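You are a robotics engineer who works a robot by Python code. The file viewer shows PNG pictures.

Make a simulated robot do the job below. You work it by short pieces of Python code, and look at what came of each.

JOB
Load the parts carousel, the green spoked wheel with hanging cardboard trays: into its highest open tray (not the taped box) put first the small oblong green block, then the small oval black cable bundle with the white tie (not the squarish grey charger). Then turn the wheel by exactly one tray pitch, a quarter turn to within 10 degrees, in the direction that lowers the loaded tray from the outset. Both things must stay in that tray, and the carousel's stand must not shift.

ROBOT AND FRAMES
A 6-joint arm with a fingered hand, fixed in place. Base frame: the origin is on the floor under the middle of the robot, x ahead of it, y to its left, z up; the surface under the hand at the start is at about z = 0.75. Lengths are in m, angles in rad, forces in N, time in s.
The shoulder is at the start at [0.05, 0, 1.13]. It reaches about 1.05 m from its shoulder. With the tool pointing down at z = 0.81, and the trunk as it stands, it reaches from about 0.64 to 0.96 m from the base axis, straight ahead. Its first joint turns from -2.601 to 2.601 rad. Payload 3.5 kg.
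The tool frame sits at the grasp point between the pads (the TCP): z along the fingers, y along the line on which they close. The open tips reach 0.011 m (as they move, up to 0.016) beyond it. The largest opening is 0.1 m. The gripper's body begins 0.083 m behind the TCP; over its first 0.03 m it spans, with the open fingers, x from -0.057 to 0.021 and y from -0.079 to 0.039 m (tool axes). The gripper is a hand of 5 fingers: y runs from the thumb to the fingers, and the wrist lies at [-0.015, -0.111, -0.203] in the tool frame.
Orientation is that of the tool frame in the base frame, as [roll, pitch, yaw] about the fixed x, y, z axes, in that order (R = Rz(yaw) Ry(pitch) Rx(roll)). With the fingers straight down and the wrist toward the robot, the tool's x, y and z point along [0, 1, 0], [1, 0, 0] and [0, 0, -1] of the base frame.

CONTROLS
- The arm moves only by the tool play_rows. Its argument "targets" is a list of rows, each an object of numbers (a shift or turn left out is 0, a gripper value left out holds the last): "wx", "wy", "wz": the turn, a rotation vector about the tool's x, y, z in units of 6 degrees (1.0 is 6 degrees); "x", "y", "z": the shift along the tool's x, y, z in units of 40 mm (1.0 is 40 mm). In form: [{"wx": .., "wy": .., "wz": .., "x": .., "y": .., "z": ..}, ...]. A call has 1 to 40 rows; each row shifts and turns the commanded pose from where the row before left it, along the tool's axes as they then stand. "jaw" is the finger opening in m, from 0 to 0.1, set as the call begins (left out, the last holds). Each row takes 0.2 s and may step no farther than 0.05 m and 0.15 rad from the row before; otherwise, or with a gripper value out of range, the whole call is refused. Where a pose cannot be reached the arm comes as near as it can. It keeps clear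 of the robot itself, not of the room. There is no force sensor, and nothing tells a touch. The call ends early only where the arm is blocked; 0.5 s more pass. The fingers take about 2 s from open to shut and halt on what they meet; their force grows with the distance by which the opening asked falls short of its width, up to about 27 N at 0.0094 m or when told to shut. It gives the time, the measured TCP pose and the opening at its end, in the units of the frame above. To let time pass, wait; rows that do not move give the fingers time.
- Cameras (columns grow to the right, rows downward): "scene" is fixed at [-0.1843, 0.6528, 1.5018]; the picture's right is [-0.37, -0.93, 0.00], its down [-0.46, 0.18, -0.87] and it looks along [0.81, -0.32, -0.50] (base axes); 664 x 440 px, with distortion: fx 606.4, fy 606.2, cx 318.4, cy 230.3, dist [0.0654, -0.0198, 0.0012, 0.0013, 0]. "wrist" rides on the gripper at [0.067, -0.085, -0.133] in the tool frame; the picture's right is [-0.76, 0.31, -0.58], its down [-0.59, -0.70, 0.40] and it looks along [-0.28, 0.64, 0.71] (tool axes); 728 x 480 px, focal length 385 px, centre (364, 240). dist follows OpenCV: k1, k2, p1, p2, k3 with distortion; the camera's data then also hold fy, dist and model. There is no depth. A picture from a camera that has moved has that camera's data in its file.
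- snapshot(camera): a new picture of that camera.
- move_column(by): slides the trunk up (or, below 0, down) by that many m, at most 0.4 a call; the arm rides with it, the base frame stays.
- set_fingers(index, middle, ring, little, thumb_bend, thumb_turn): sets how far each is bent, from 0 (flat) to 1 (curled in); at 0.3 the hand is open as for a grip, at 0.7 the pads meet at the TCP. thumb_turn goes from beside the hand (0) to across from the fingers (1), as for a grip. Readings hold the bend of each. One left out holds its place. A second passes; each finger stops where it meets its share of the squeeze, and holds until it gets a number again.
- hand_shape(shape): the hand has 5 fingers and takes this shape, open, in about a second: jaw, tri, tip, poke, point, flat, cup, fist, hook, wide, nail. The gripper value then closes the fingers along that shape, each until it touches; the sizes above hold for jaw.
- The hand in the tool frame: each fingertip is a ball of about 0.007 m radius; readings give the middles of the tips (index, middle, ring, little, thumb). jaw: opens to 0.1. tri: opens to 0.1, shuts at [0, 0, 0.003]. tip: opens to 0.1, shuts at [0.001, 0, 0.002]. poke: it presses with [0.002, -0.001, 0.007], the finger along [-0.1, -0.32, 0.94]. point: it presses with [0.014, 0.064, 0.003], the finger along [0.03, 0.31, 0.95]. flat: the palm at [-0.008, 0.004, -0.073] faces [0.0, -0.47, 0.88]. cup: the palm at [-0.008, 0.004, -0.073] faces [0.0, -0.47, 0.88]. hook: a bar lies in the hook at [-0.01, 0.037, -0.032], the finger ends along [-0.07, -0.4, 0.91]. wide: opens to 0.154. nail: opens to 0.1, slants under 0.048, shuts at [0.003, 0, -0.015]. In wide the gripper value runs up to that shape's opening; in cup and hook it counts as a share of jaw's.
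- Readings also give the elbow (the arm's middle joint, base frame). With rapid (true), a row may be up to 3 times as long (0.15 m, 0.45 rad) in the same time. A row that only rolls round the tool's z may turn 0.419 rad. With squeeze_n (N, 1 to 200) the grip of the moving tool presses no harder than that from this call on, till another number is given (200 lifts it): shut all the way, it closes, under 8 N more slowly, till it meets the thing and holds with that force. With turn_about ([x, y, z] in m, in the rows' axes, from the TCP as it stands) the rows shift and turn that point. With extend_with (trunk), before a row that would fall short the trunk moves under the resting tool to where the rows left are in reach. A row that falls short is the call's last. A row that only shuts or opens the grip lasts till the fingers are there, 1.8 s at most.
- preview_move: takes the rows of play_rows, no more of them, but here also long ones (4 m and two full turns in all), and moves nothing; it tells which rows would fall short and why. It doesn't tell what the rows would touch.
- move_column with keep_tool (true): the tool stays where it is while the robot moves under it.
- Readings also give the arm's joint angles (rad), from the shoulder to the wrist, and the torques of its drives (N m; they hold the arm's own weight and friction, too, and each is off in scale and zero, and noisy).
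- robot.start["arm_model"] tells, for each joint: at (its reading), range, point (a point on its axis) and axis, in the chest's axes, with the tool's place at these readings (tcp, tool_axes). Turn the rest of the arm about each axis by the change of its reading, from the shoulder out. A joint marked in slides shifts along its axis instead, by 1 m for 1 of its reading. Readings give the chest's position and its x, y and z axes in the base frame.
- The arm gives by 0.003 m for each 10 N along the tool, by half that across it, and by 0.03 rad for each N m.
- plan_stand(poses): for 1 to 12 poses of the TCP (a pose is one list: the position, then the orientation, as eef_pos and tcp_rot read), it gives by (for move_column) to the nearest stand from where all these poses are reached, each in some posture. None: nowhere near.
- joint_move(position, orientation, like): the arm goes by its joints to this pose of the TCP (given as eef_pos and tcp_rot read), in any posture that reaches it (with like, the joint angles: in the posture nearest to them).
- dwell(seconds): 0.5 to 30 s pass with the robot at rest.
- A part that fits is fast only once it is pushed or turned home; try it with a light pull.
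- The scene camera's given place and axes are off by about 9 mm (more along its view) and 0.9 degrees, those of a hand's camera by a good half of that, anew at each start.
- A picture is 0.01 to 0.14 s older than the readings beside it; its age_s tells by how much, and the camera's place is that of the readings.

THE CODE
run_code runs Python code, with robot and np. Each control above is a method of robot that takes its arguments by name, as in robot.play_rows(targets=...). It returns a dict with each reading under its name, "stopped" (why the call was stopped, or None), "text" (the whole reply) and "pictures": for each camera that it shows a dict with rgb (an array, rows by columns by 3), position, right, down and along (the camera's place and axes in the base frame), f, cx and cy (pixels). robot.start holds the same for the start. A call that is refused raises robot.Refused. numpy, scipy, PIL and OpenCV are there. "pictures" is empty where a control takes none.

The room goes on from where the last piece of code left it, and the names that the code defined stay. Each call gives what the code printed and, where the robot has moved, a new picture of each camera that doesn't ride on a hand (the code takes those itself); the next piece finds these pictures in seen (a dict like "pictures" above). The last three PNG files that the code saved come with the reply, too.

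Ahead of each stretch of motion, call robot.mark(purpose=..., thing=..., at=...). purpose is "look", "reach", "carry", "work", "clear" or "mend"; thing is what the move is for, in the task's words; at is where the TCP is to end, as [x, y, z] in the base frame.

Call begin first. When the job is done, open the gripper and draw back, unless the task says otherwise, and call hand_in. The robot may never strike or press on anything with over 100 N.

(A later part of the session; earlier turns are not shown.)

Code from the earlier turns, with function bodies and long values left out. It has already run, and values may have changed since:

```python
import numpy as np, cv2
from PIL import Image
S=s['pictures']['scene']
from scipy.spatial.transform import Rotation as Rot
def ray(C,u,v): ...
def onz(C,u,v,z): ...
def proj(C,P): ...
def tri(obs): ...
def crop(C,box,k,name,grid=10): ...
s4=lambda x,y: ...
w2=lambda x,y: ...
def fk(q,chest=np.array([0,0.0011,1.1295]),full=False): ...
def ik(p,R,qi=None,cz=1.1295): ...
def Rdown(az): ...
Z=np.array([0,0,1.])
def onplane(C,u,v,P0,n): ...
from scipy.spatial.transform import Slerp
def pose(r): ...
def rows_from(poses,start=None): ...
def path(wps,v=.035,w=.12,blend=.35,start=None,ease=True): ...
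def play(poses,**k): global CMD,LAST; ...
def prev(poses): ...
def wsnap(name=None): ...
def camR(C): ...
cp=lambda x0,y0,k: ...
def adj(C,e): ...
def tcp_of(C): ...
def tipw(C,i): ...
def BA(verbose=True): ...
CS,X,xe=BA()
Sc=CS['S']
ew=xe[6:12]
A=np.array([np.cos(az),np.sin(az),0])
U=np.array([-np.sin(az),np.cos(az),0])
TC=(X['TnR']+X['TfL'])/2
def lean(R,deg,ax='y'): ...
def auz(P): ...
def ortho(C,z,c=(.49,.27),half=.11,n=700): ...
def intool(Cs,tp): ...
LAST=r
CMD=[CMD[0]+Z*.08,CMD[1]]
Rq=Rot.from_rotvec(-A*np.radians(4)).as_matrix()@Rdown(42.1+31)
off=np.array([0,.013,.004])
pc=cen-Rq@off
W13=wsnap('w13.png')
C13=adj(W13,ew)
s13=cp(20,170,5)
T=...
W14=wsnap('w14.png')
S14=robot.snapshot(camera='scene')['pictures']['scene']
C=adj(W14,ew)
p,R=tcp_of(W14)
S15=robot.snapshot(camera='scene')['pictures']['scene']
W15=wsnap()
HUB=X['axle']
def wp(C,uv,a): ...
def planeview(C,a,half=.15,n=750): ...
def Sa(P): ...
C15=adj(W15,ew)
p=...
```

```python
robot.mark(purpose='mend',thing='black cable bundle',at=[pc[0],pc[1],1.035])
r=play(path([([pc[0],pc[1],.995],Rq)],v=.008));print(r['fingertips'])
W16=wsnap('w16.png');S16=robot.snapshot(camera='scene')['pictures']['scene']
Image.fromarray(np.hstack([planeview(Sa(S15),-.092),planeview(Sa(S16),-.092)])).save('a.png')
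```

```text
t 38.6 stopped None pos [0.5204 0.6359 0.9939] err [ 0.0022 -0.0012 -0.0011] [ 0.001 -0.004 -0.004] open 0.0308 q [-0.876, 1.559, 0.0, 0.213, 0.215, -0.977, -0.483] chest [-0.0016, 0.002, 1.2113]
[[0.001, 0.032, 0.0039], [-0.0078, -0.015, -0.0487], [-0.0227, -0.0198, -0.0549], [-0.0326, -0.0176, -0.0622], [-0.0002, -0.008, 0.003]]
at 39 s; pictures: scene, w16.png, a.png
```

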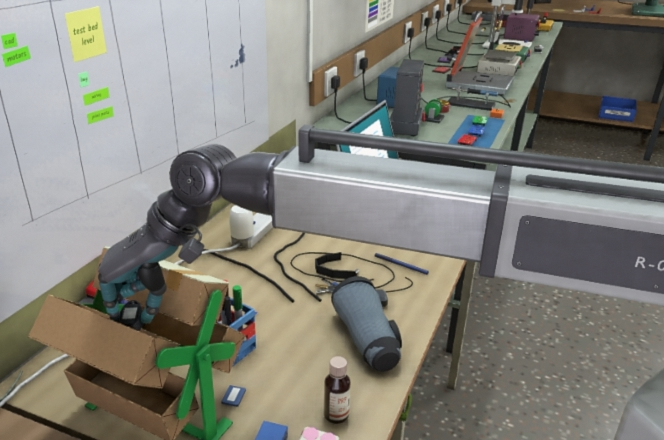

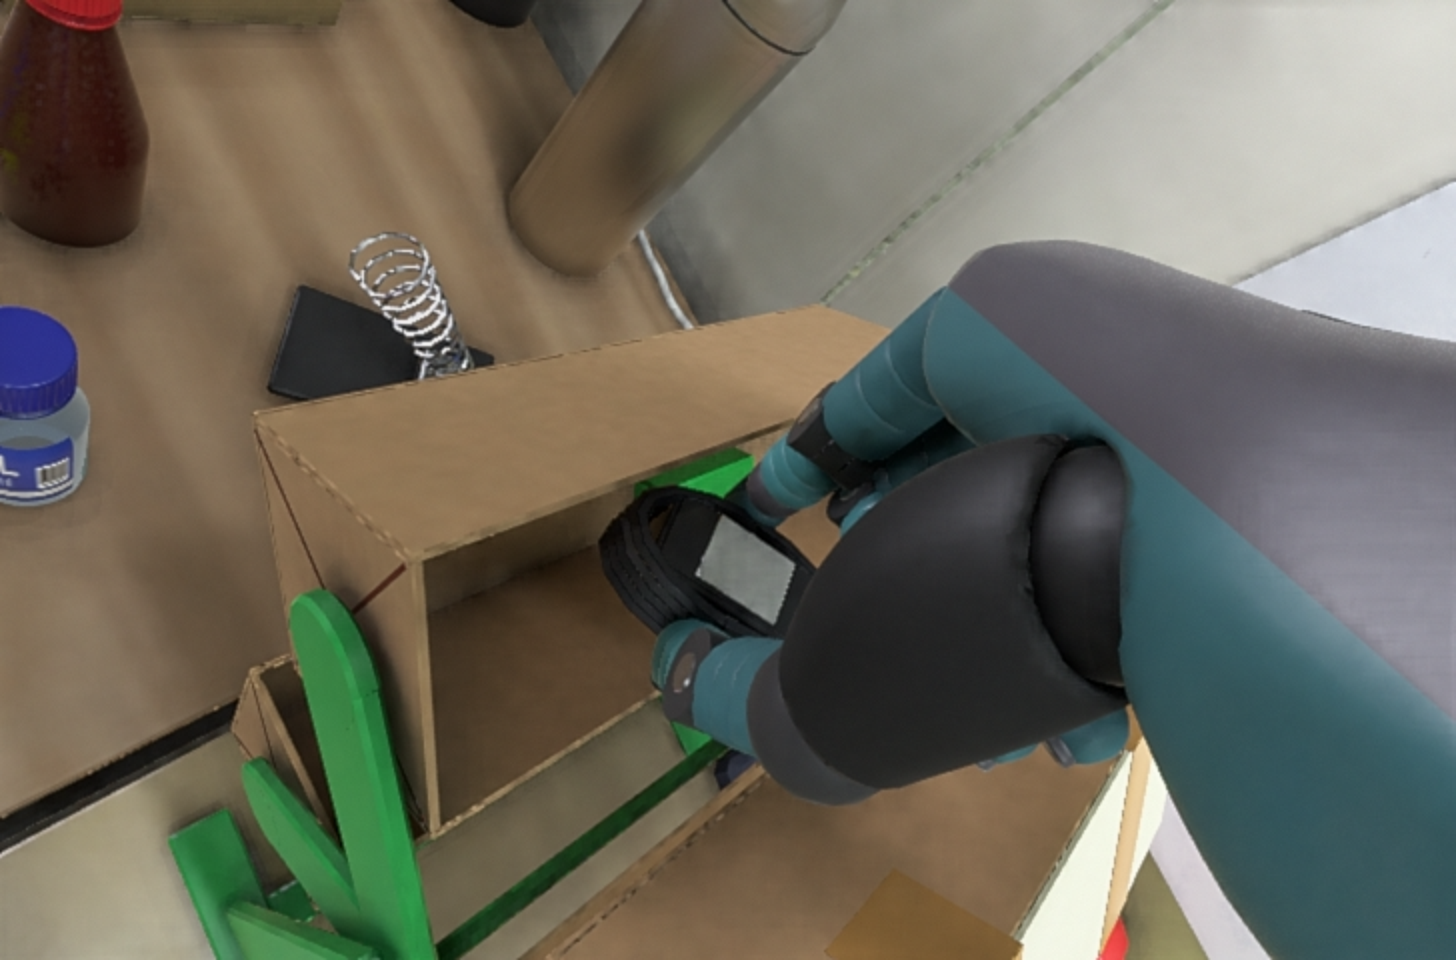

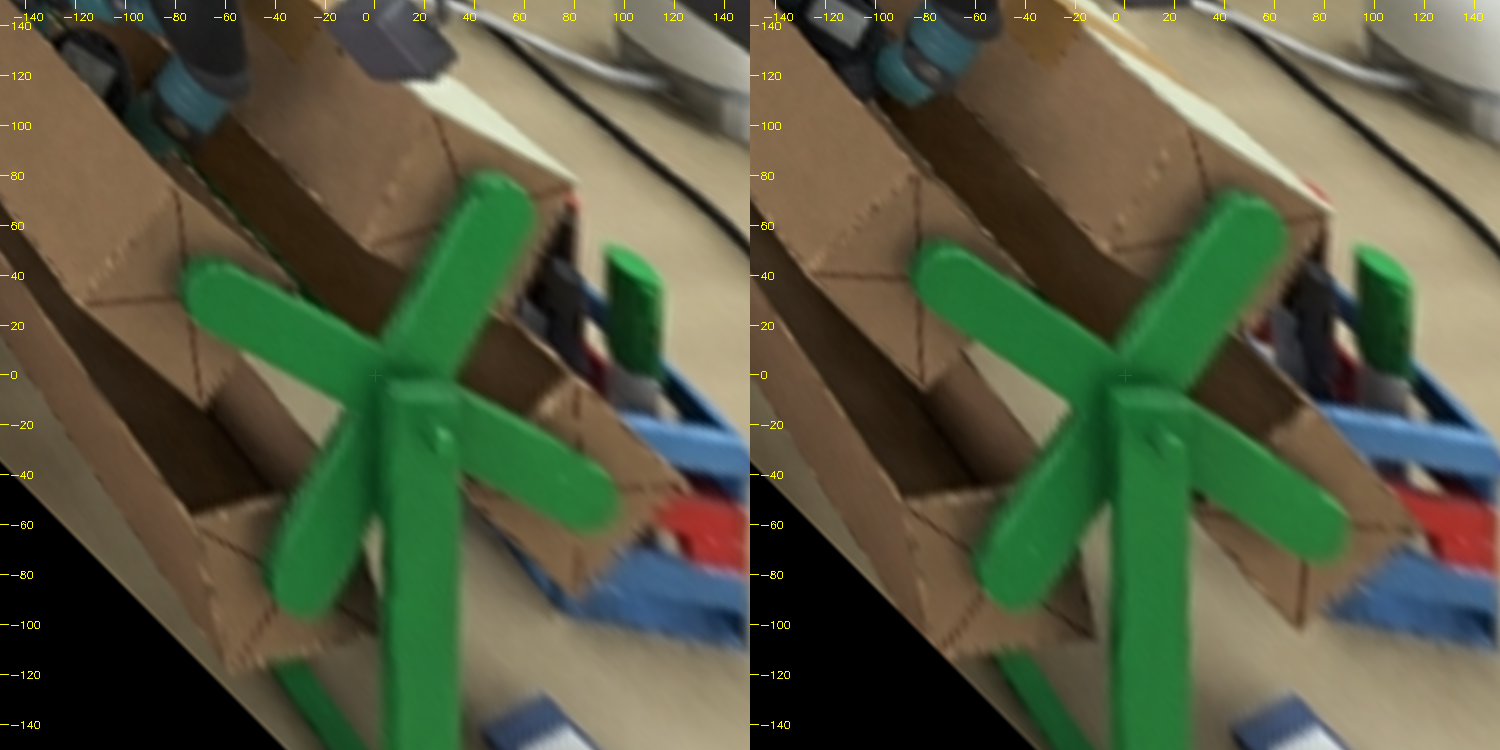

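```python
def blend(a,b,box,k,name):
    A_=cv2.resize(a['rgb'][box[1]:box[3],box[0]:box[2]],None,fx=k,fy=k,interpolation=cv2.INTER_CUBIC);B_=cv2.resize(b['rgb'][box[1]:box[3],box[0]:box[2]],None,fx=k,fy=k,interpolation=cv2.INTER_CUBIC)
    M=np.stack([A_[...,0],B_[...,0],B_[...,0]],2)
    Image.fromarray(np.hstack([A_,B_,M])).save(name)
S17=robot.snapshot(camera='scene')['pictures']['scene']
blend(S15,S17,(180,335,245,440),9,'a.png');blend(S15,S17,(70,380,120,420),10,'b.png');blend(S,S15,(180,335,245,440),9,'c.png')
print(LAST['text'])
```

```text
time_s: 38.6
eef_pos: [0.5204, 0.6359, 0.9939]
tcp_rot: [-3.108, 0.063, 2.844]
opening: 0.0308
shape: tip
bend: [0.48, 1.0, 1.0, 1.0, 0.72, 1.0]
fingertips: [[0.001, 0.032, 0.0039], [-0.0078, -0.015, -0.0487], [-0.0227, -0.0198, -0.0549], [-0.0326, -0.0176, -0.0622], [-0.0002, -0.008, 0.003]]
joint angles: [-0.876, 1.559, 0.0, 0.213, 0.215, -0.977, -0.483]
joint torques: [1.53, 21.32, -0.63, -0.96, 0.52, 0.7, 0.14]
elbow: [0.4323, 0.4562, 1.2032]
joints allow a turn about the tool's z of: [2.094, -1.222]
trunk travel left (down, up): [-0.705, 0.005]
chest position: [-0.0016, 0.002, 1.2113]
chest axes: [[1.0, 0.0, 0.0008], [0.0, 1.0, -0.002], [-0.0008, 0.002, 1.0]]
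at 39 s; pictures: a.png, b.png, c.png
```

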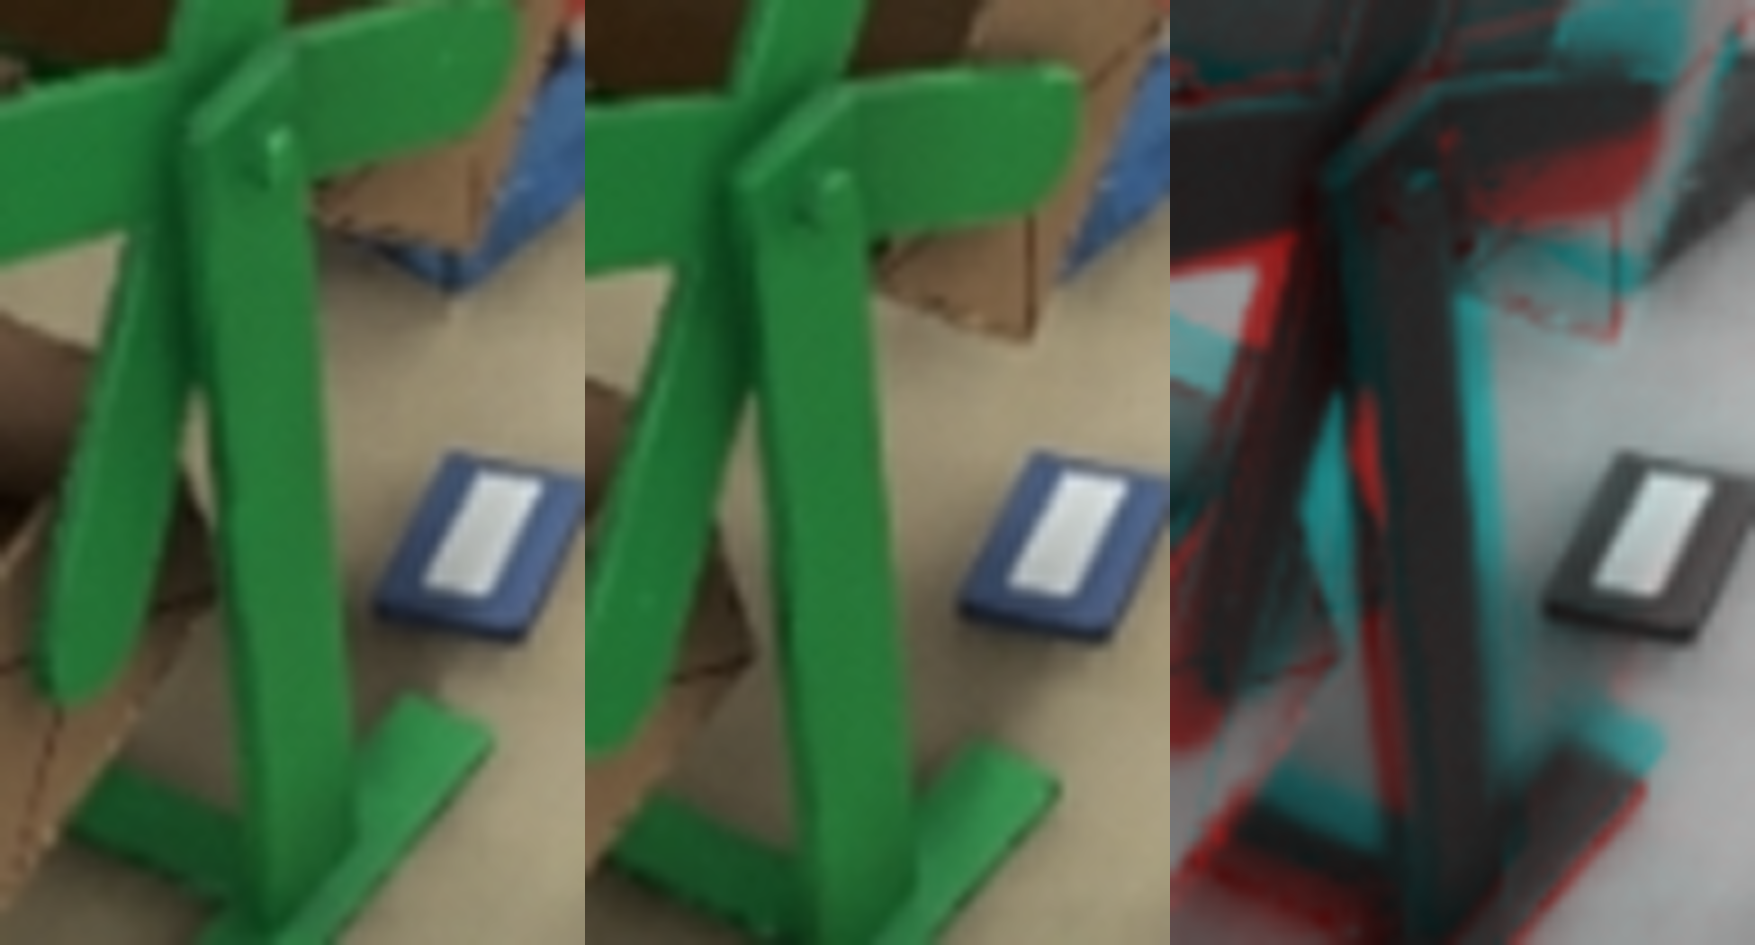

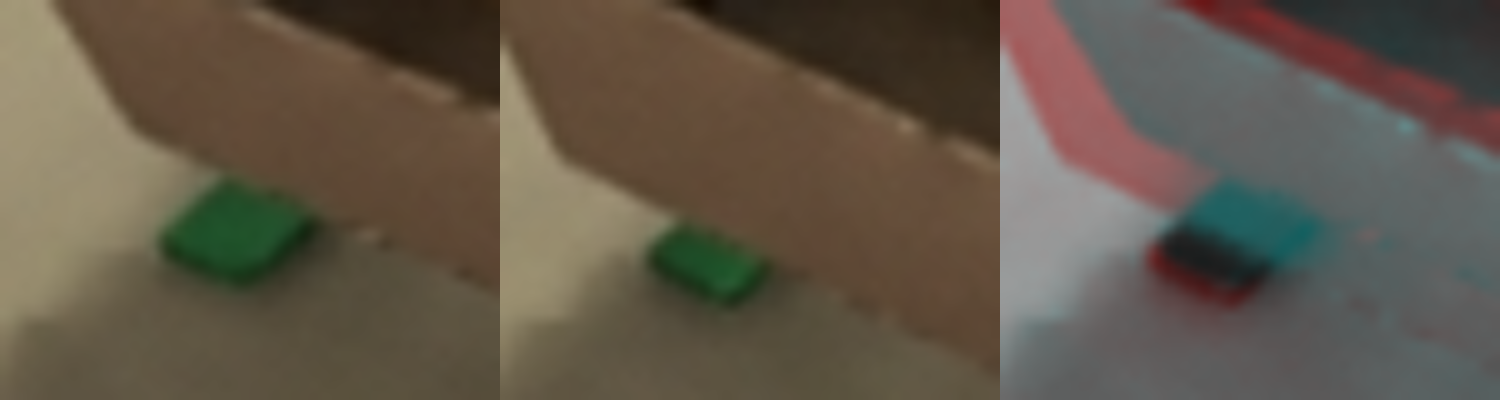

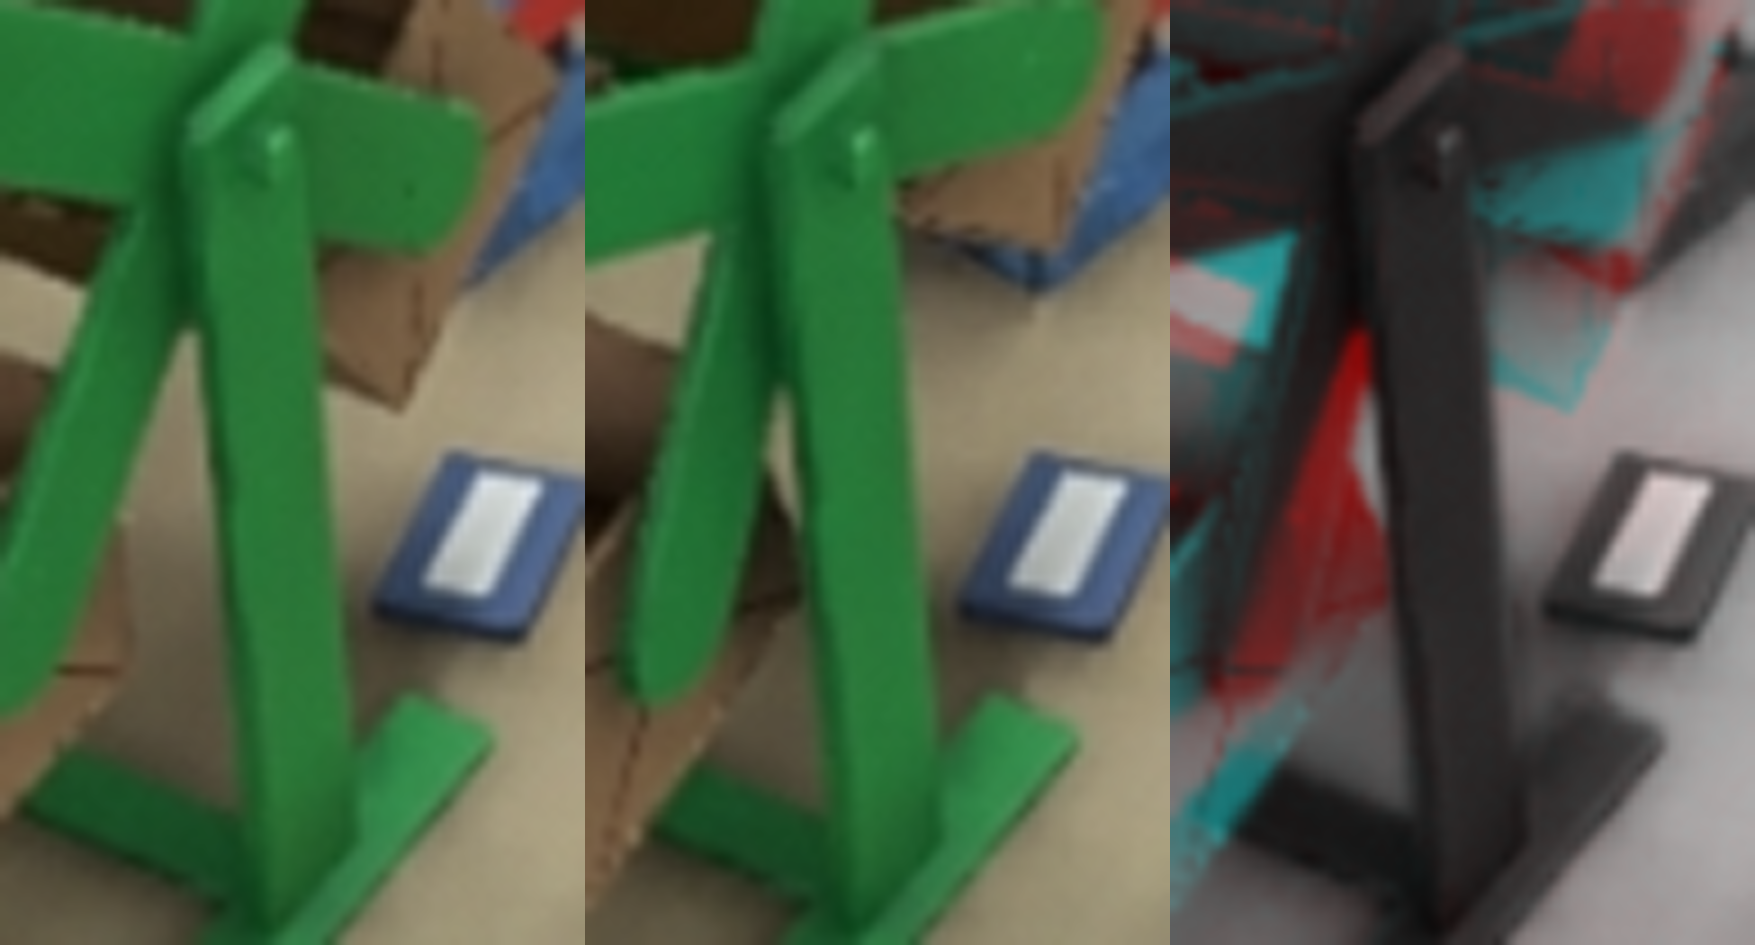

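```python
C14=adj(W14,ew);C16=adj(W16,ew)
for nm,C,ps_ in[('W13',C13,[(172,861),(226,835)]),('W14',C14,[(192,866),(248,835)]),('W16',C16,[(169,833),(223,808)])]:
    print(nm,[auz(onz(C,*w2(*p),.7545)) for p in ps_])
f9=cp(180,335,9);f10=cp(70,380,10)
print('near foot R before',auz(onz(Sc,*f9(495,735),.7545)),auz(onz(Sc,*f9(408,692),.7545)),'after',auz(onz(Sc,*f9(1060-585,783),.7545)),auz(onz(Sc,*f9(975-585,738),.7545)))
print('far foot L before',auz(onz(Sc,*f10(160,240),.7545)),auz(onz(Sc,*f10(238,278),.7545)),'after',auz(onz(Sc,*f10(147,260),.7545)),auz(onz(Sc,*f10(225,300),.7545)))
print('axle',wp(Sc,f9(272,152),-.1122),wp(Sc,f9(822-585,195),-.1122))
for p in[(254,414),(418,556),(436,836)]: print(p,wp(C16,w2(*p),-.0935),wp(C16,w2(*p),-.0915))
T16=intool(C16,tcp_of(W16))
crop(W16,(280,220,440,350),9,'a.png');crop(S17,(80,270,190,360),12,'b.png')
```

```text
W13 [array([-0.1143, -0.0142,  0.7545]), array([-0.0955, -0.0158,  0.7545])]
W14 [array([-0.1141, -0.0144,  0.7545]), array([-0.0968, -0.0147,  0.7545])]
W16 [array([-0.1137, -0.0023,  0.7545]), array([-0.0966, -0.0036,  0.7545])]
near foot R before [-0.1159 -0.1036  0.7545] [-0.0962 -0.1048  0.7545] after [-0.119  -0.0926  0.7545] [-0.0996 -0.0943  0.7545]
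far foot L before [ 0.1166 -0.0148  0.7545] [ 0.0992 -0.0143  0.7545] after [ 0.1152 -0.0106  0.7545] [ 0.0975 -0.0099  0.7545]
axle [0.0008 0.0025] [-0.0087  0.001 ]
(254, 414) [-0.1236  0.056 ] [-0.126   0.0494]
(418, 556) [-0.0846  0.0933] [-0.0852  0.0884]
(436, 836) [-0.0412  0.0451] [-0.0399  0.038 ]
at 39 s; pictures: a.png, b.png
```

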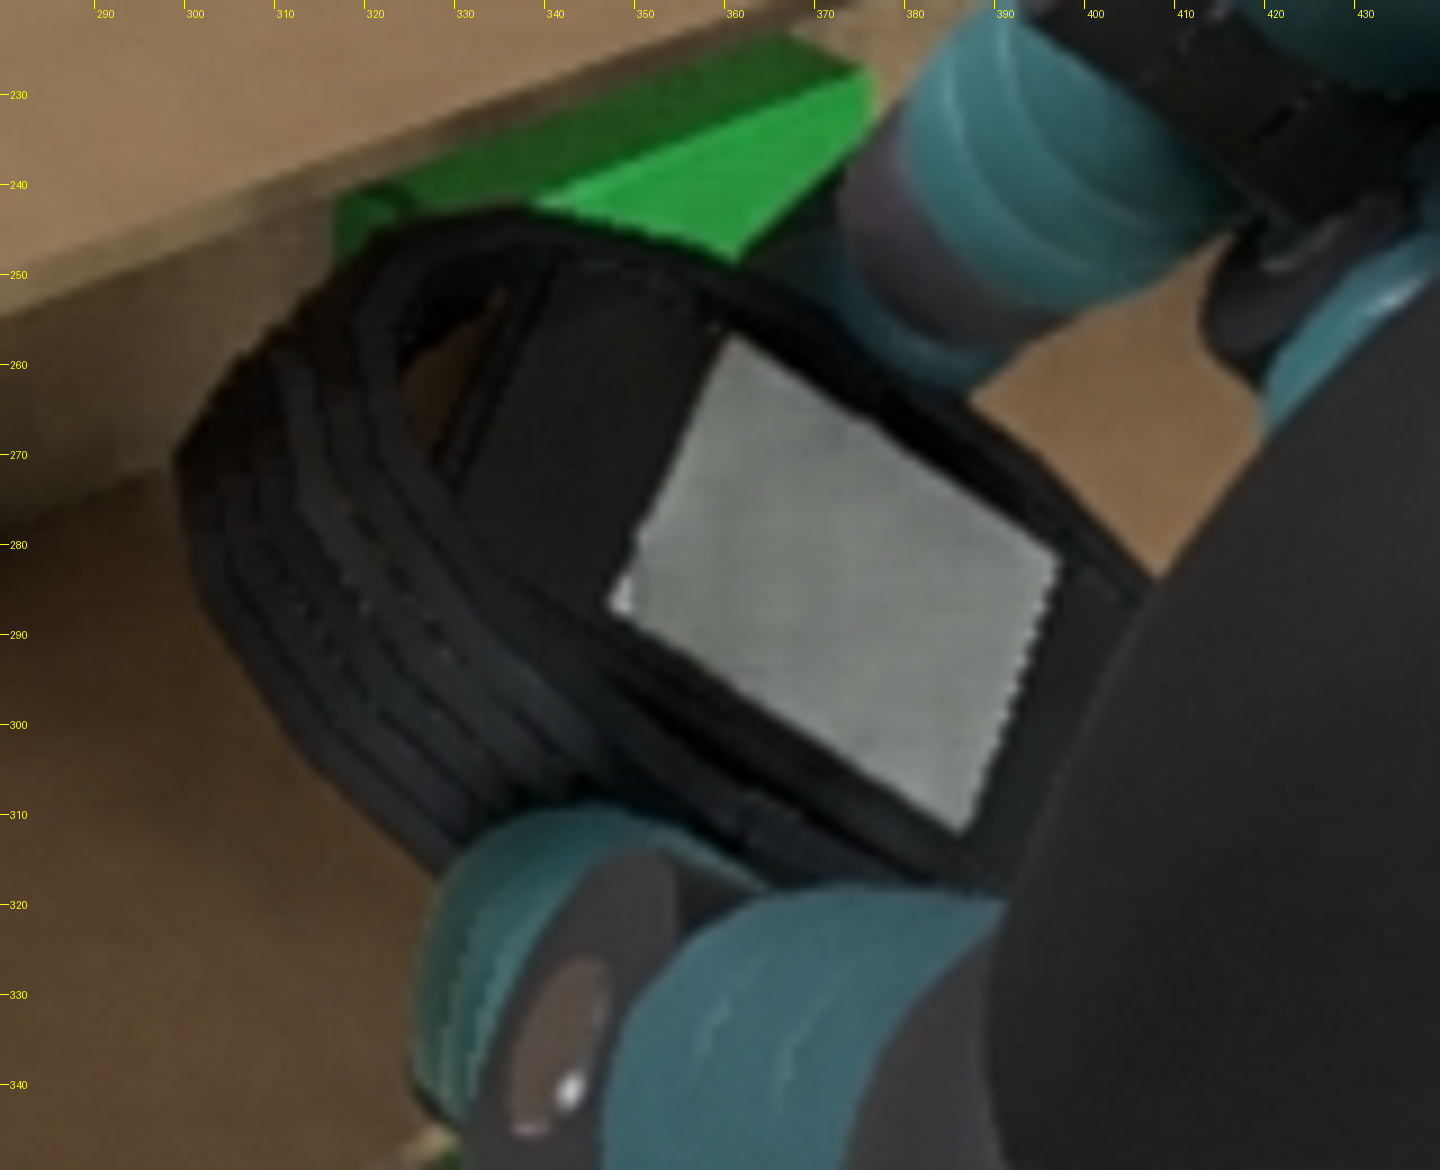

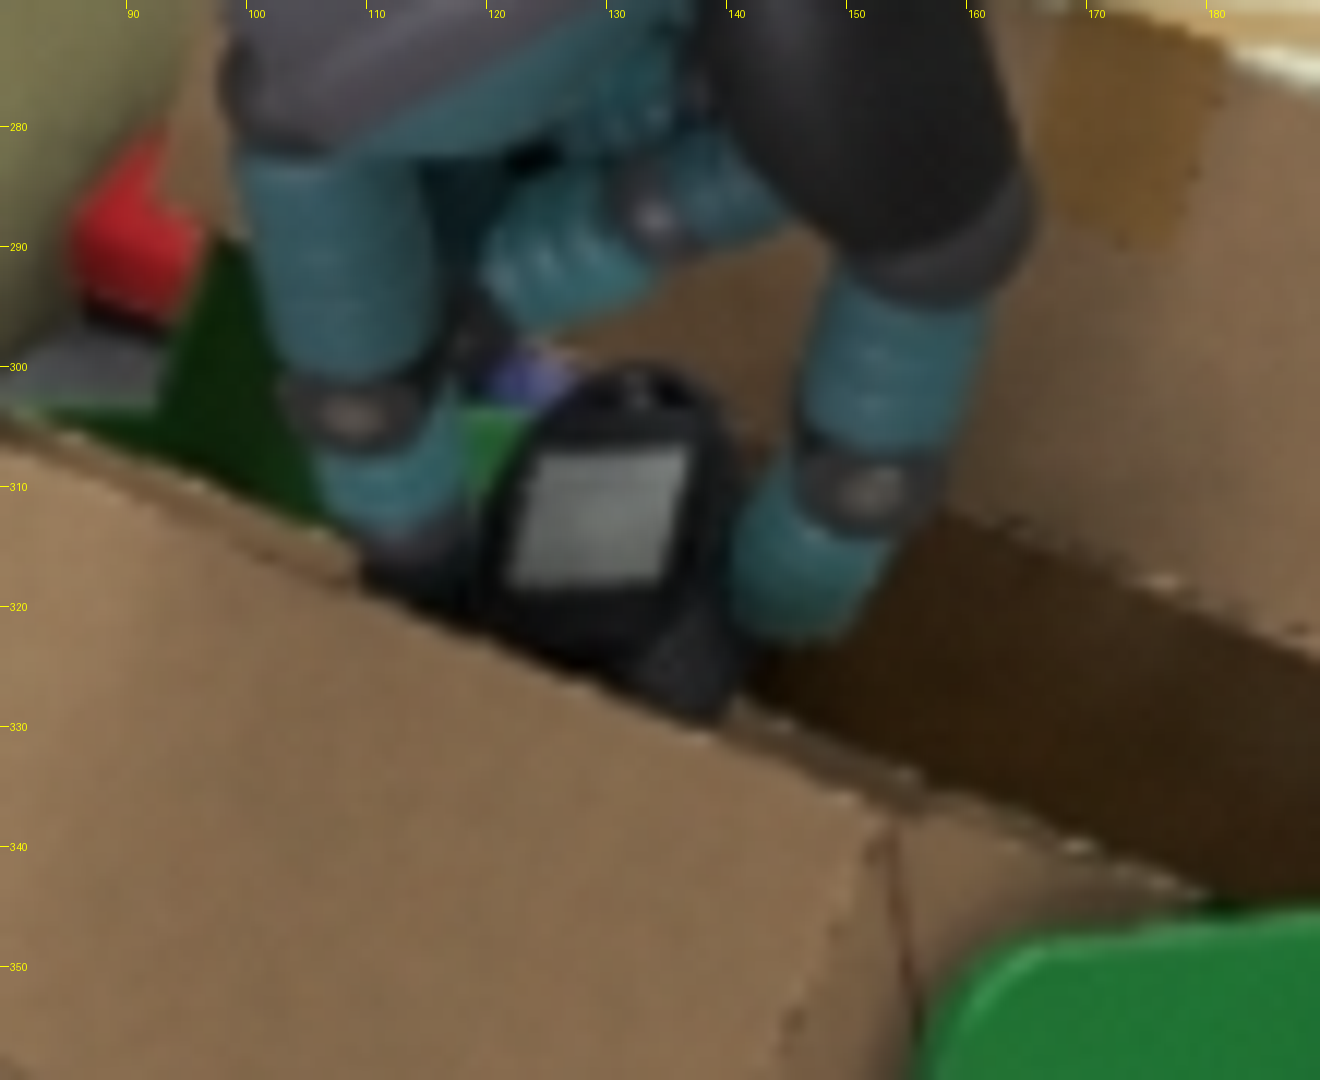

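```python
crop(S17,(20,240,260,440),7,'a.png');crop(W16,(60,140,460,480),4,'b.png')
def hb(P): d=np.array(P)-HUB;return np.array([(np.array(P)-TC)@A,-d@U,d[2]])  # along, right, up
a9=cp(280,220,9);s12=cp(80,270,12)
T=[tri([(C16,*a9(*a)),(Sc,*s12(*b))]) for a,b in [((732,332),(506,588)),((608,605),(662,584)),((962,835),(692,446)),((1063,560),(540,452))]]
for t in T: print(hb(t[0]),t[1])
TT=np.array([t[0] for t in T]);p,R=tcp_of(W16);print('tie in tool',(TT-p)@R,((TT-p)@R).mean(0));print('tcp',hb(p),hb(pose(LAST)[0]))
```

```text
[-0.027  -0.0704  0.0805] [0.0008, 0.0008]
[-0.0414 -0.062   0.0805] [0.001, 0.001]
[-0.0324 -0.0456  0.0853] [0.0006, 0.0006]
[-0.0174 -0.0535  0.0844] [0.0005, 0.0005]
tie in tool [[ 0.01    0.0181 -0.0054]
 [ 0.0102  0.0015 -0.0049]
 [-0.0088  0.0006 -0.0084]
 [-0.0097  0.0175 -0.008 ]] [ 0.0004  0.0094 -0.0067]
tcp [-0.0374 -0.0522  0.0764] [-0.0383 -0.0513  0.0744]
at 39 s; pictures: a.png, b.png
```

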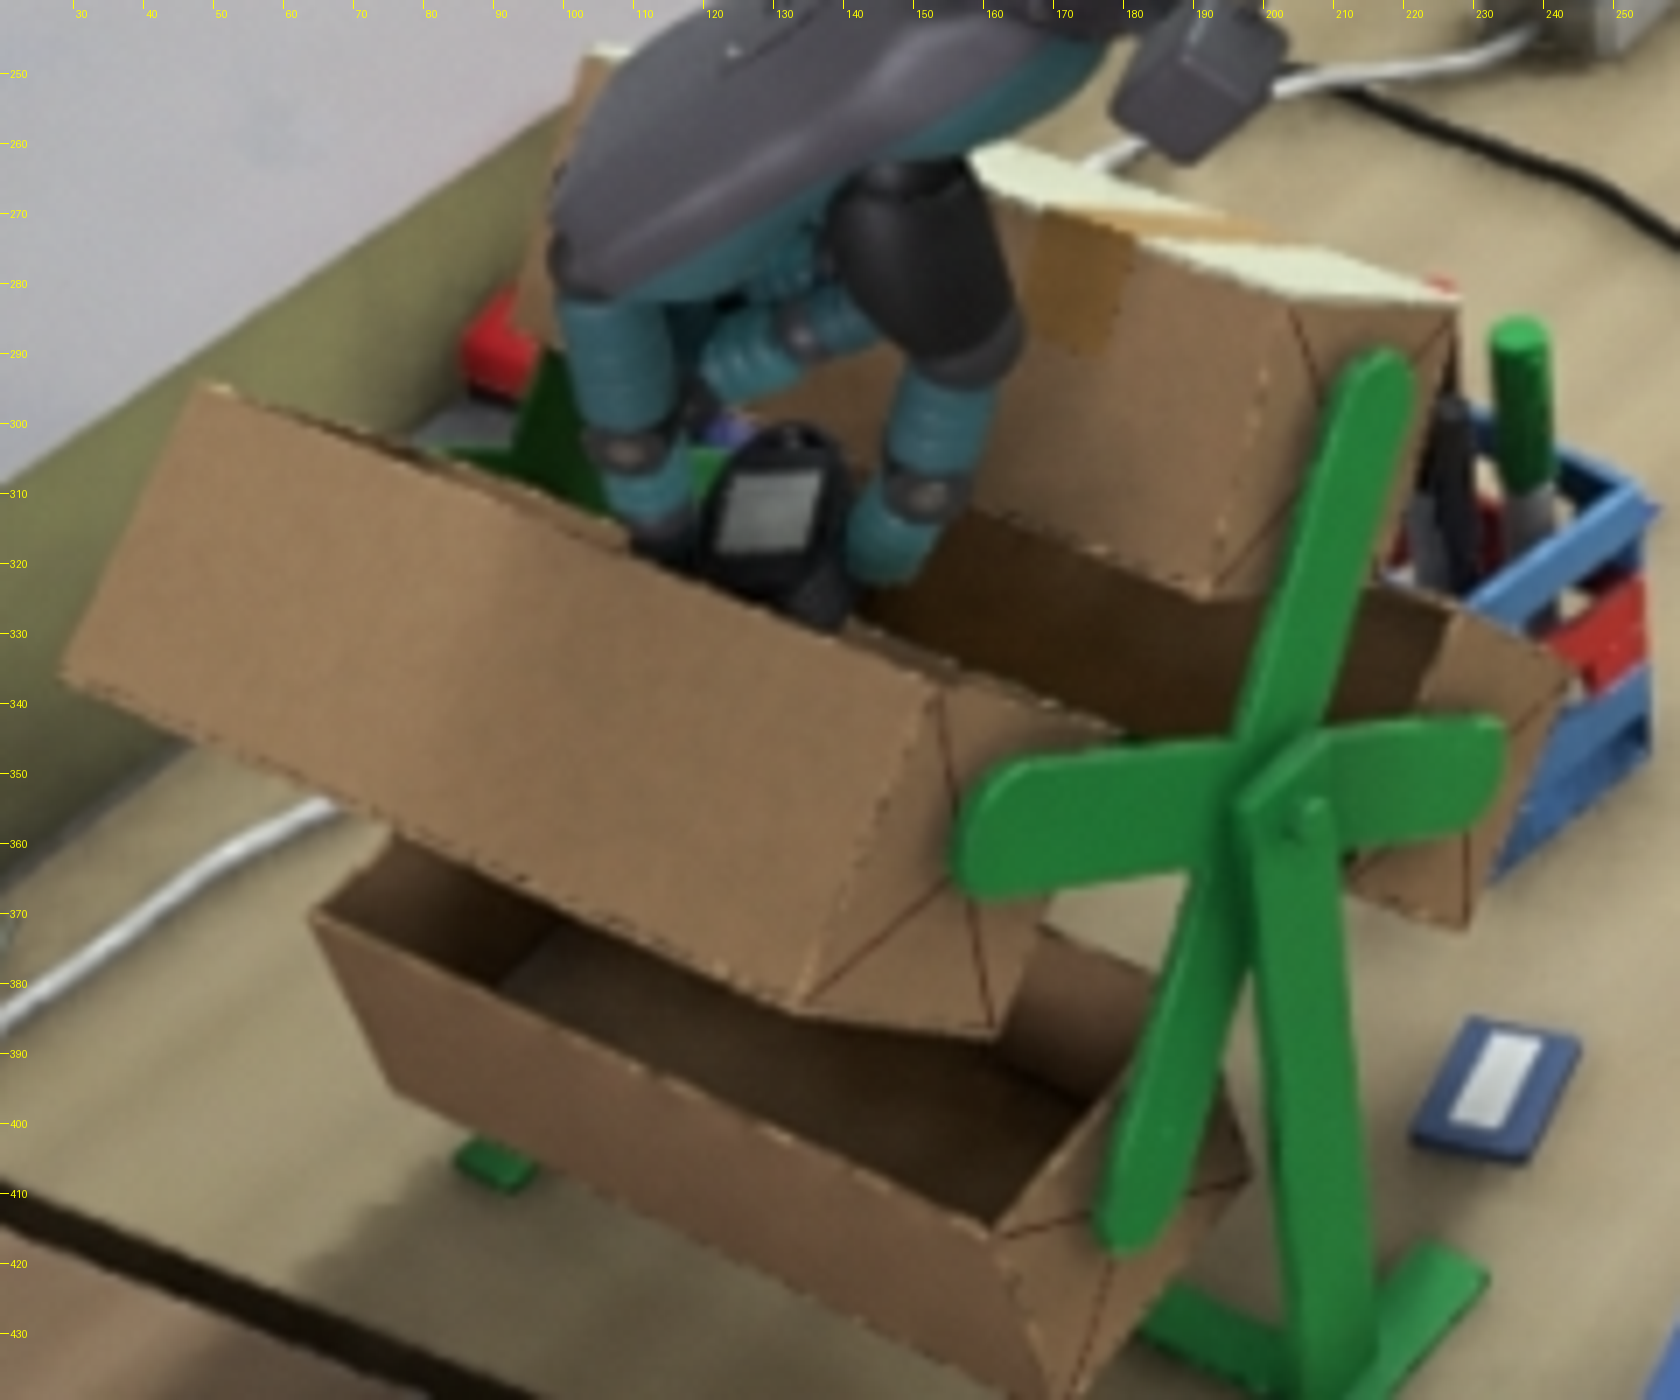

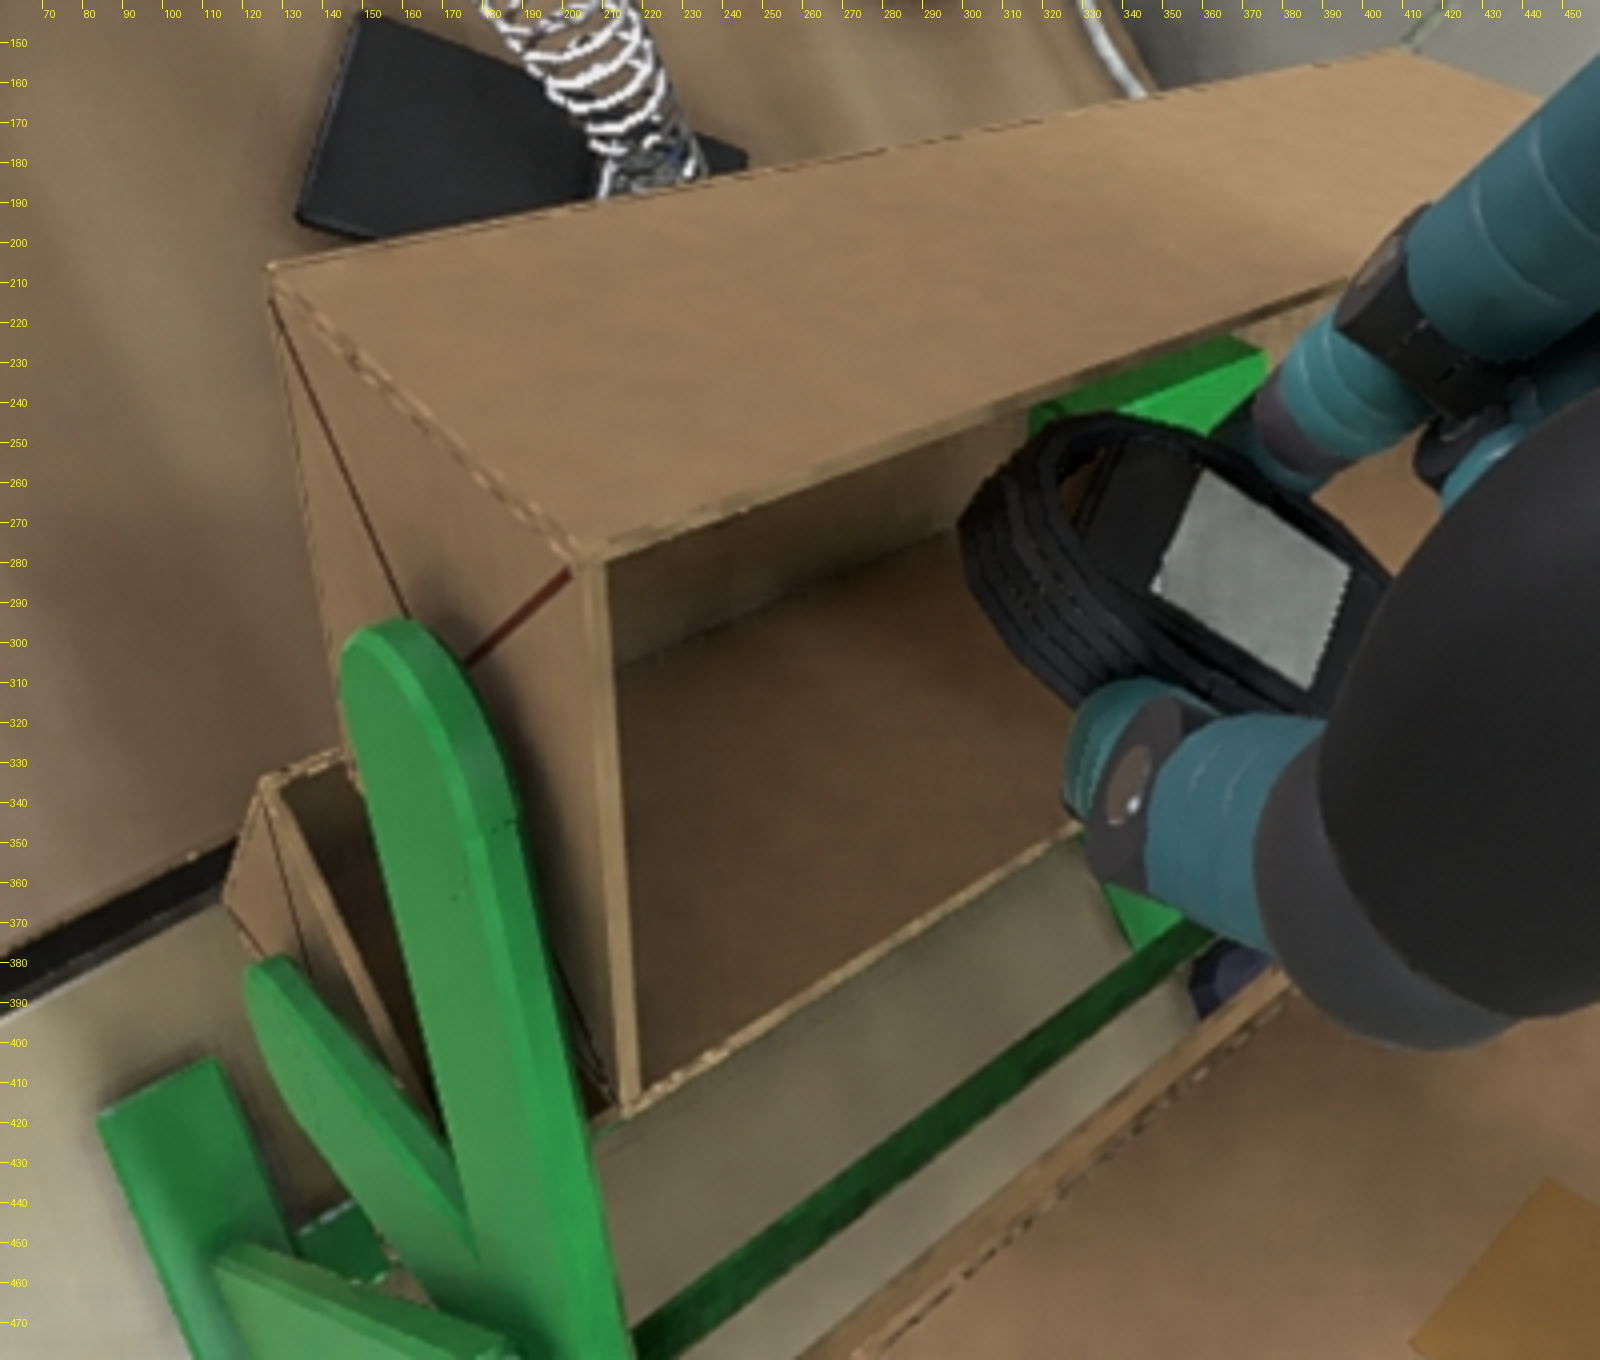

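```python
s7=cp(20,240,7);b4=cp(60,140,4)
K={}
for k,a,b in[('TL',(578,552),(936,688)),('BL',(266,266),(797,1010)),('TR',(626,1120),(1128,735)),('BLfar',(1398,48),(60,680)),('LLtop',(262,778),(988,1240))]:
    P,e=tri([(C16,*b4(*a)),(Sc,*s7(*b))]);K[k]=P;print(k,hb(P),e)
print('BR',hb(onplane(Sc,*s7(996,1036),K['TL'],A)),'TLfar',hb(onplane(Sc,*s7(200,385),K['BLfar'],A)))
for k,b in[('boxTL',(1287,305)),('boxTR',(1460,300)),('boxBL',(1205,600))]: print(k,hb(onplane(Sc,*s7(*b),K['TL'],A)))
def spokeangle(C,hub,a=-.1015):
    n=600;half=.12;xs=np.linspace(-half,half,n);zs=np.linspace(half,-half,n)
    O=hub+A*(a-(hub-TC)@A);G=O+np.tile(xs,n)[:,None]*(-U)+np.repeat(zs,n)[:,None]*Z
    uv=proj(C,G).reshape(n,n,2).astype(np.float32);im=cv2.remap(C['rgb'],uv[...,0],uv[...,1],cv2.INTER_LINEAR).astype(float)
    m=(im[...,1]>1.5*im[...,0])&(im[...,1]>1.25*im[...,2])&(im[...,1]>50)
    XX,ZZ=np.meshgrid(xs,zs);rr=np.hypot(XX,ZZ);th=np.degrees(np.arctan2(ZZ,XX))%360
    nl,lab=cv2.connectedComponents((m&(rr>.045)&(rr<.068)).astype(np.uint8));out=[]
    for l in range(1,nl):
        s=lab==l
        if s.sum()>1500: out.append((round(float(np.degrees(np.arctan2(ZZ[s].mean(),XX[s].mean()))%360),1),int(s.sum())))
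    return sorted(out)
print(spokeangle(Sc,HUB));print(spokeangle(CS['W1'],HUB));print(spokeangle(CS['W2'],HUB));print(spokeangle(Sa(S15),HUB));print(spokeangle(Sa(S17),HUB+U*.0095))
```

```text
TL [-0.0923 -0.0856  0.0838] [0.0015, 0.0015]
BL [-0.0909 -0.1281  0.0415] [0.0017, 0.0017]
TR [-0.0933 -0.0386  0.0372] [0.0015, 0.0015]
BLfar [ 0.0967 -0.1226  0.0417] [0.0013, 0.0013]
LLtop [-0.0911 -0.0902 -0.0514] [0.0007, 0.0007]
BR [-0.0923 -0.081  -0.0054] TLfar [ 0.0967 -0.0784  0.0826]
boxTL [-0.0923  0.0245  0.1003]
boxTR [-0.0923  0.0822  0.0665]
boxBL [-0.0923 -0.0089  0.0493]
[(53.4, 4845), (134.5, 4126), (220.9, 4750), (296.8, 8232)]
[(49.0, 4055), (130.3, 4108), (224.8, 3973), (267.0, 4122), (322.5, 4567)]
[(47.4, 3753), (131.5, 4367), (226.2, 3848), (266.2, 4271), (321.7, 4400)]
[(66.4, 4688), (146.8, 4215), (256.0, 9351), (335.3, 4069)]
[(57.8, 4905), (143.7, 4051), (233.0, 4928), (278.6, 4407), (328.2, 4156)]
at 39 s; pictures: none, as the robot has not moved
```

```python
import itertools
def W3d(a,x,z): return HUB+A*(a-(HUB-TC)@A)-U*x+Z*z
Rbun=Rot.from_euler('y',-9,degrees=True).as_matrix();print(Rbun@[1,0,0])
bcen=np.array([.0004,.011,.0038])
BOXP=np.array([bcen+Rbun@(np.array(s)*[.0275,.015,.0105]) for s in itertools.product(np.linspace(-1,1,9),(-1,1),np.linspace(-1,1,3))])
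def caps(a,b,r,n=5): return [(np.array(a)+(np.array(b)-np.array(a))*t,r) for t in np.linspace(0,1,n)]
SPH=caps((.0005,.032,.004),(.001,.034,-.01),.0075)+caps((.001,.034,-.01),(.004,.034,-.035),.0092)+caps((.004,.034,-.035),(.008,.03,-.075),.011)+caps((0,-.008,.003),(0,-.018,-.011),.0088)+caps((0,-.018,-.011),(0,-.03,-.045),.010)+caps((0,-.03,-.045),(.002,-.03,-.07),.014)+caps((-.011,.025,-.03),(-.045,.022,-.042),.01)+caps((-.05,.025,-.05),(-.05,-.05,-.1),.012)
def segd(P,a,b):
    a=np.array(a);b=np.array(b);t=np.clip((P-a)@(b-a)/((b-a)@(b-a)),0,1);return np.linalg.norm(P-(a+t[:,None]*(b-a)),axis=1)
def clear(p,R):
    out=[]
    B=np.array([hb(p+R@q) for q in BOXP]);Sp=np.array([hb(p+R@q) for q,r in SPH]);rr=np.array([r for q,r in SPH])
    for a,b in[((-.0847,.0826),(-.1272,.0406)),((-.0395,.0381),(-.082,-.0045)),((.0245,.1003),(-.0089,.0493))]:
        f=lambda Q:Q[:,1:]-np.outer(Q[:,0]+.0923,[.033,-.003])
        out+=[segd(f(B),a,b).min()-.0013,(segd(f(Sp),a,b)-rr).min()-.0013]
    return (np.array(out)*1000).round(1)
pm,Rm=tcp_of(W16);pr=pose(LAST)[0];print('now',clear(pm,Rm),clear(pr,Rm),hb(pm+Rm@bcen),hb(CMD[0]+CMD[1]@bcen))
for lam in(-4,0,4):
  for dl in(-6,0):
    R=Rot.from_rotvec(A*np.radians(lam)).as_matrix()@Rdown(40.2+dl)
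    for x,z in[(-.062,.058),(-.065,.055),(-.068,.052)]:
        print(lam,dl,x,z,clear(W3d(-.022,x,z)-R@bcen,R))
```

```text
[0.9877 0.     0.1564]
now [-0.3  0.6 25.1 27.  24.7 37.3] [-0.3  1.2 23.1 24.9 22.9 35.5] [-0.0282 -0.0579  0.0722] [-0.0299 -0.0594  0.0713]
-4 -6 -0.062 0.058 [ 6.1  4.6 13.4 21.5 24.  29.4]
-4 -6 -0.065 0.055 [ 6.1  1.2 11.  21.5 26.6 30.3]
-4 -6 -0.068 0.052 [ 6.2 -2.3  8.9 21.5 29.6 31.1]
-4 0 -0.062 0.058 [ 6.9  6.1 13.3 21.9 25.4 30.4]
-4 0 -0.065 0.055 [ 7.   2.7 11.3 21.9 28.  31.2]
-4 0 -0.068 0.052 [ 7.  -1.   8.8 22.  31.  32.1]
0 -6 -0.062 0.058 [ 4.8  6.2 11.8 21.4 24.1 24.3]
0 -6 -0.065 0.055 [ 4.9  3.5  9.6 21.4 26.9 25.1]
0 -6 -0.068 0.052 [ 4.9 -0.1  6.8 21.4 30.  26. ]
0 0 -0.062 0.058 [ 5.8  7.9 11.9 21.9 25.4 25.3]
0 0 -0.065 0.055 [ 5.8  4.8  9.7 21.9 28.3 26.1]
0 0 -0.068 0.052 [ 5.8  1.2  6.9 21.9 31.4 27. ]
4 -6 -0.062 0.058 [ 3.7  7.8 10.2 21.3 24.4 19.2]
4 -6 -0.065 0.055 [ 3.7  5.2  7.9 21.3 27.5 20. ]
4 -6 -0.068 0.052 [ 3.7  2.1  4.8 21.3 30.8 20.9]
4 0 -0.062 0.058 [ 4.7  9.7 10.6 21.9 25.8 20.2]
4 0 -0.065 0.055 [ 4.7  6.6  7.7 21.9 28.9 21.1]
4 0 -0.068 0.052 [ 4.8  3.5  5.2 21.9 32.2 21.9]
at 39 s; pictures: none, as the robot has not moved
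```

```python
Rr=Rot.from_rotvec(A*np.radians(1)).as_matrix()@Rdown(40.2)
def bp(a,x,z,R): return (W3d(a,x,z)-R@bcen,R)
Rh=Slerp([0,1],Rot.from_matrix([Rq,Rr]))(.5).as_matrix()
ps=path([bp(-.029,-.0535,.0665,Rq),bp(-.025,-.055,.0635,Rh),bp(-.022,-.0585,.0595,Rr)],v=.005,w=.08)
for p,R in ps: print(clear(p,R))
robot.mark(purpose='mend',thing='black cable bundle',at=bp(-.022,-.0645,.0525,Rr)[0].tolist())
r=play(ps);print(r['fingertips'])
W18=wsnap('w18.png');S18=robot.snapshot(camera='scene')['pictures']['scene']
pm,Rm=tcp_of(W18);print(hb(pm+Rm@bcen),hb(pose(r)[0]+pose(r)[1]@bcen),clear(pm,Rm))
blend(S17,S18,(20,240,260,440),3,'a.png')
```

```text
[-0.7  0.5 22.9 24.8 23.3 36. ]
[ 3.2  3.  19.8 21.7 19.5 32.3]
[ 4.7  4.7 18.2 20.1 17.6 31.4]
[ 4.7  5.8 17.6 19.6 17.4 32.5]
[ 4.9  7.1 16.8 19.3 17.3 32.3]
[ 5.1  8.3 16.2 19.1 17.5 29.7]
[ 5.4  9.4 15.5 19.1 18.1 27.3]
[ 5.8 10.3 14.4 19.3 19.1 25.3]
[ 6.3 11.1 13.6 19.8 20.5 23.5]
[ 6.7 11.7 13.2 20.3 21.7 22.3]
[ 6.9 12.  12.8 20.5 22.2 21.9]
t 41.1 stopped None pos [0.5223 0.6445 0.9821] err [ 0.0028 -0.0002 -0.0006] [ 0.001 -0.005 -0.003] open 0.0308 q [-0.948, 1.534, 0.0, 0.204, -0.173, -0.904, 0.318] chest [-0.0019, 0.002, 1.2113]
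[[0.001, 0.032, 0.0039], [-0.0078, -0.015, -0.0487], [-0.0227, -0.0198, -0.0549], [-0.0326, -0.0176, -0.0622], [-0.0002, -0.008, 0.003]]
[-0.0211 -0.057   0.0614] [-0.0201 -0.0564  0.0589] [ 6.5 13.8 14.4 20.9 21.1 21.7]
at 41 s; pictures: scene, w18.png
```

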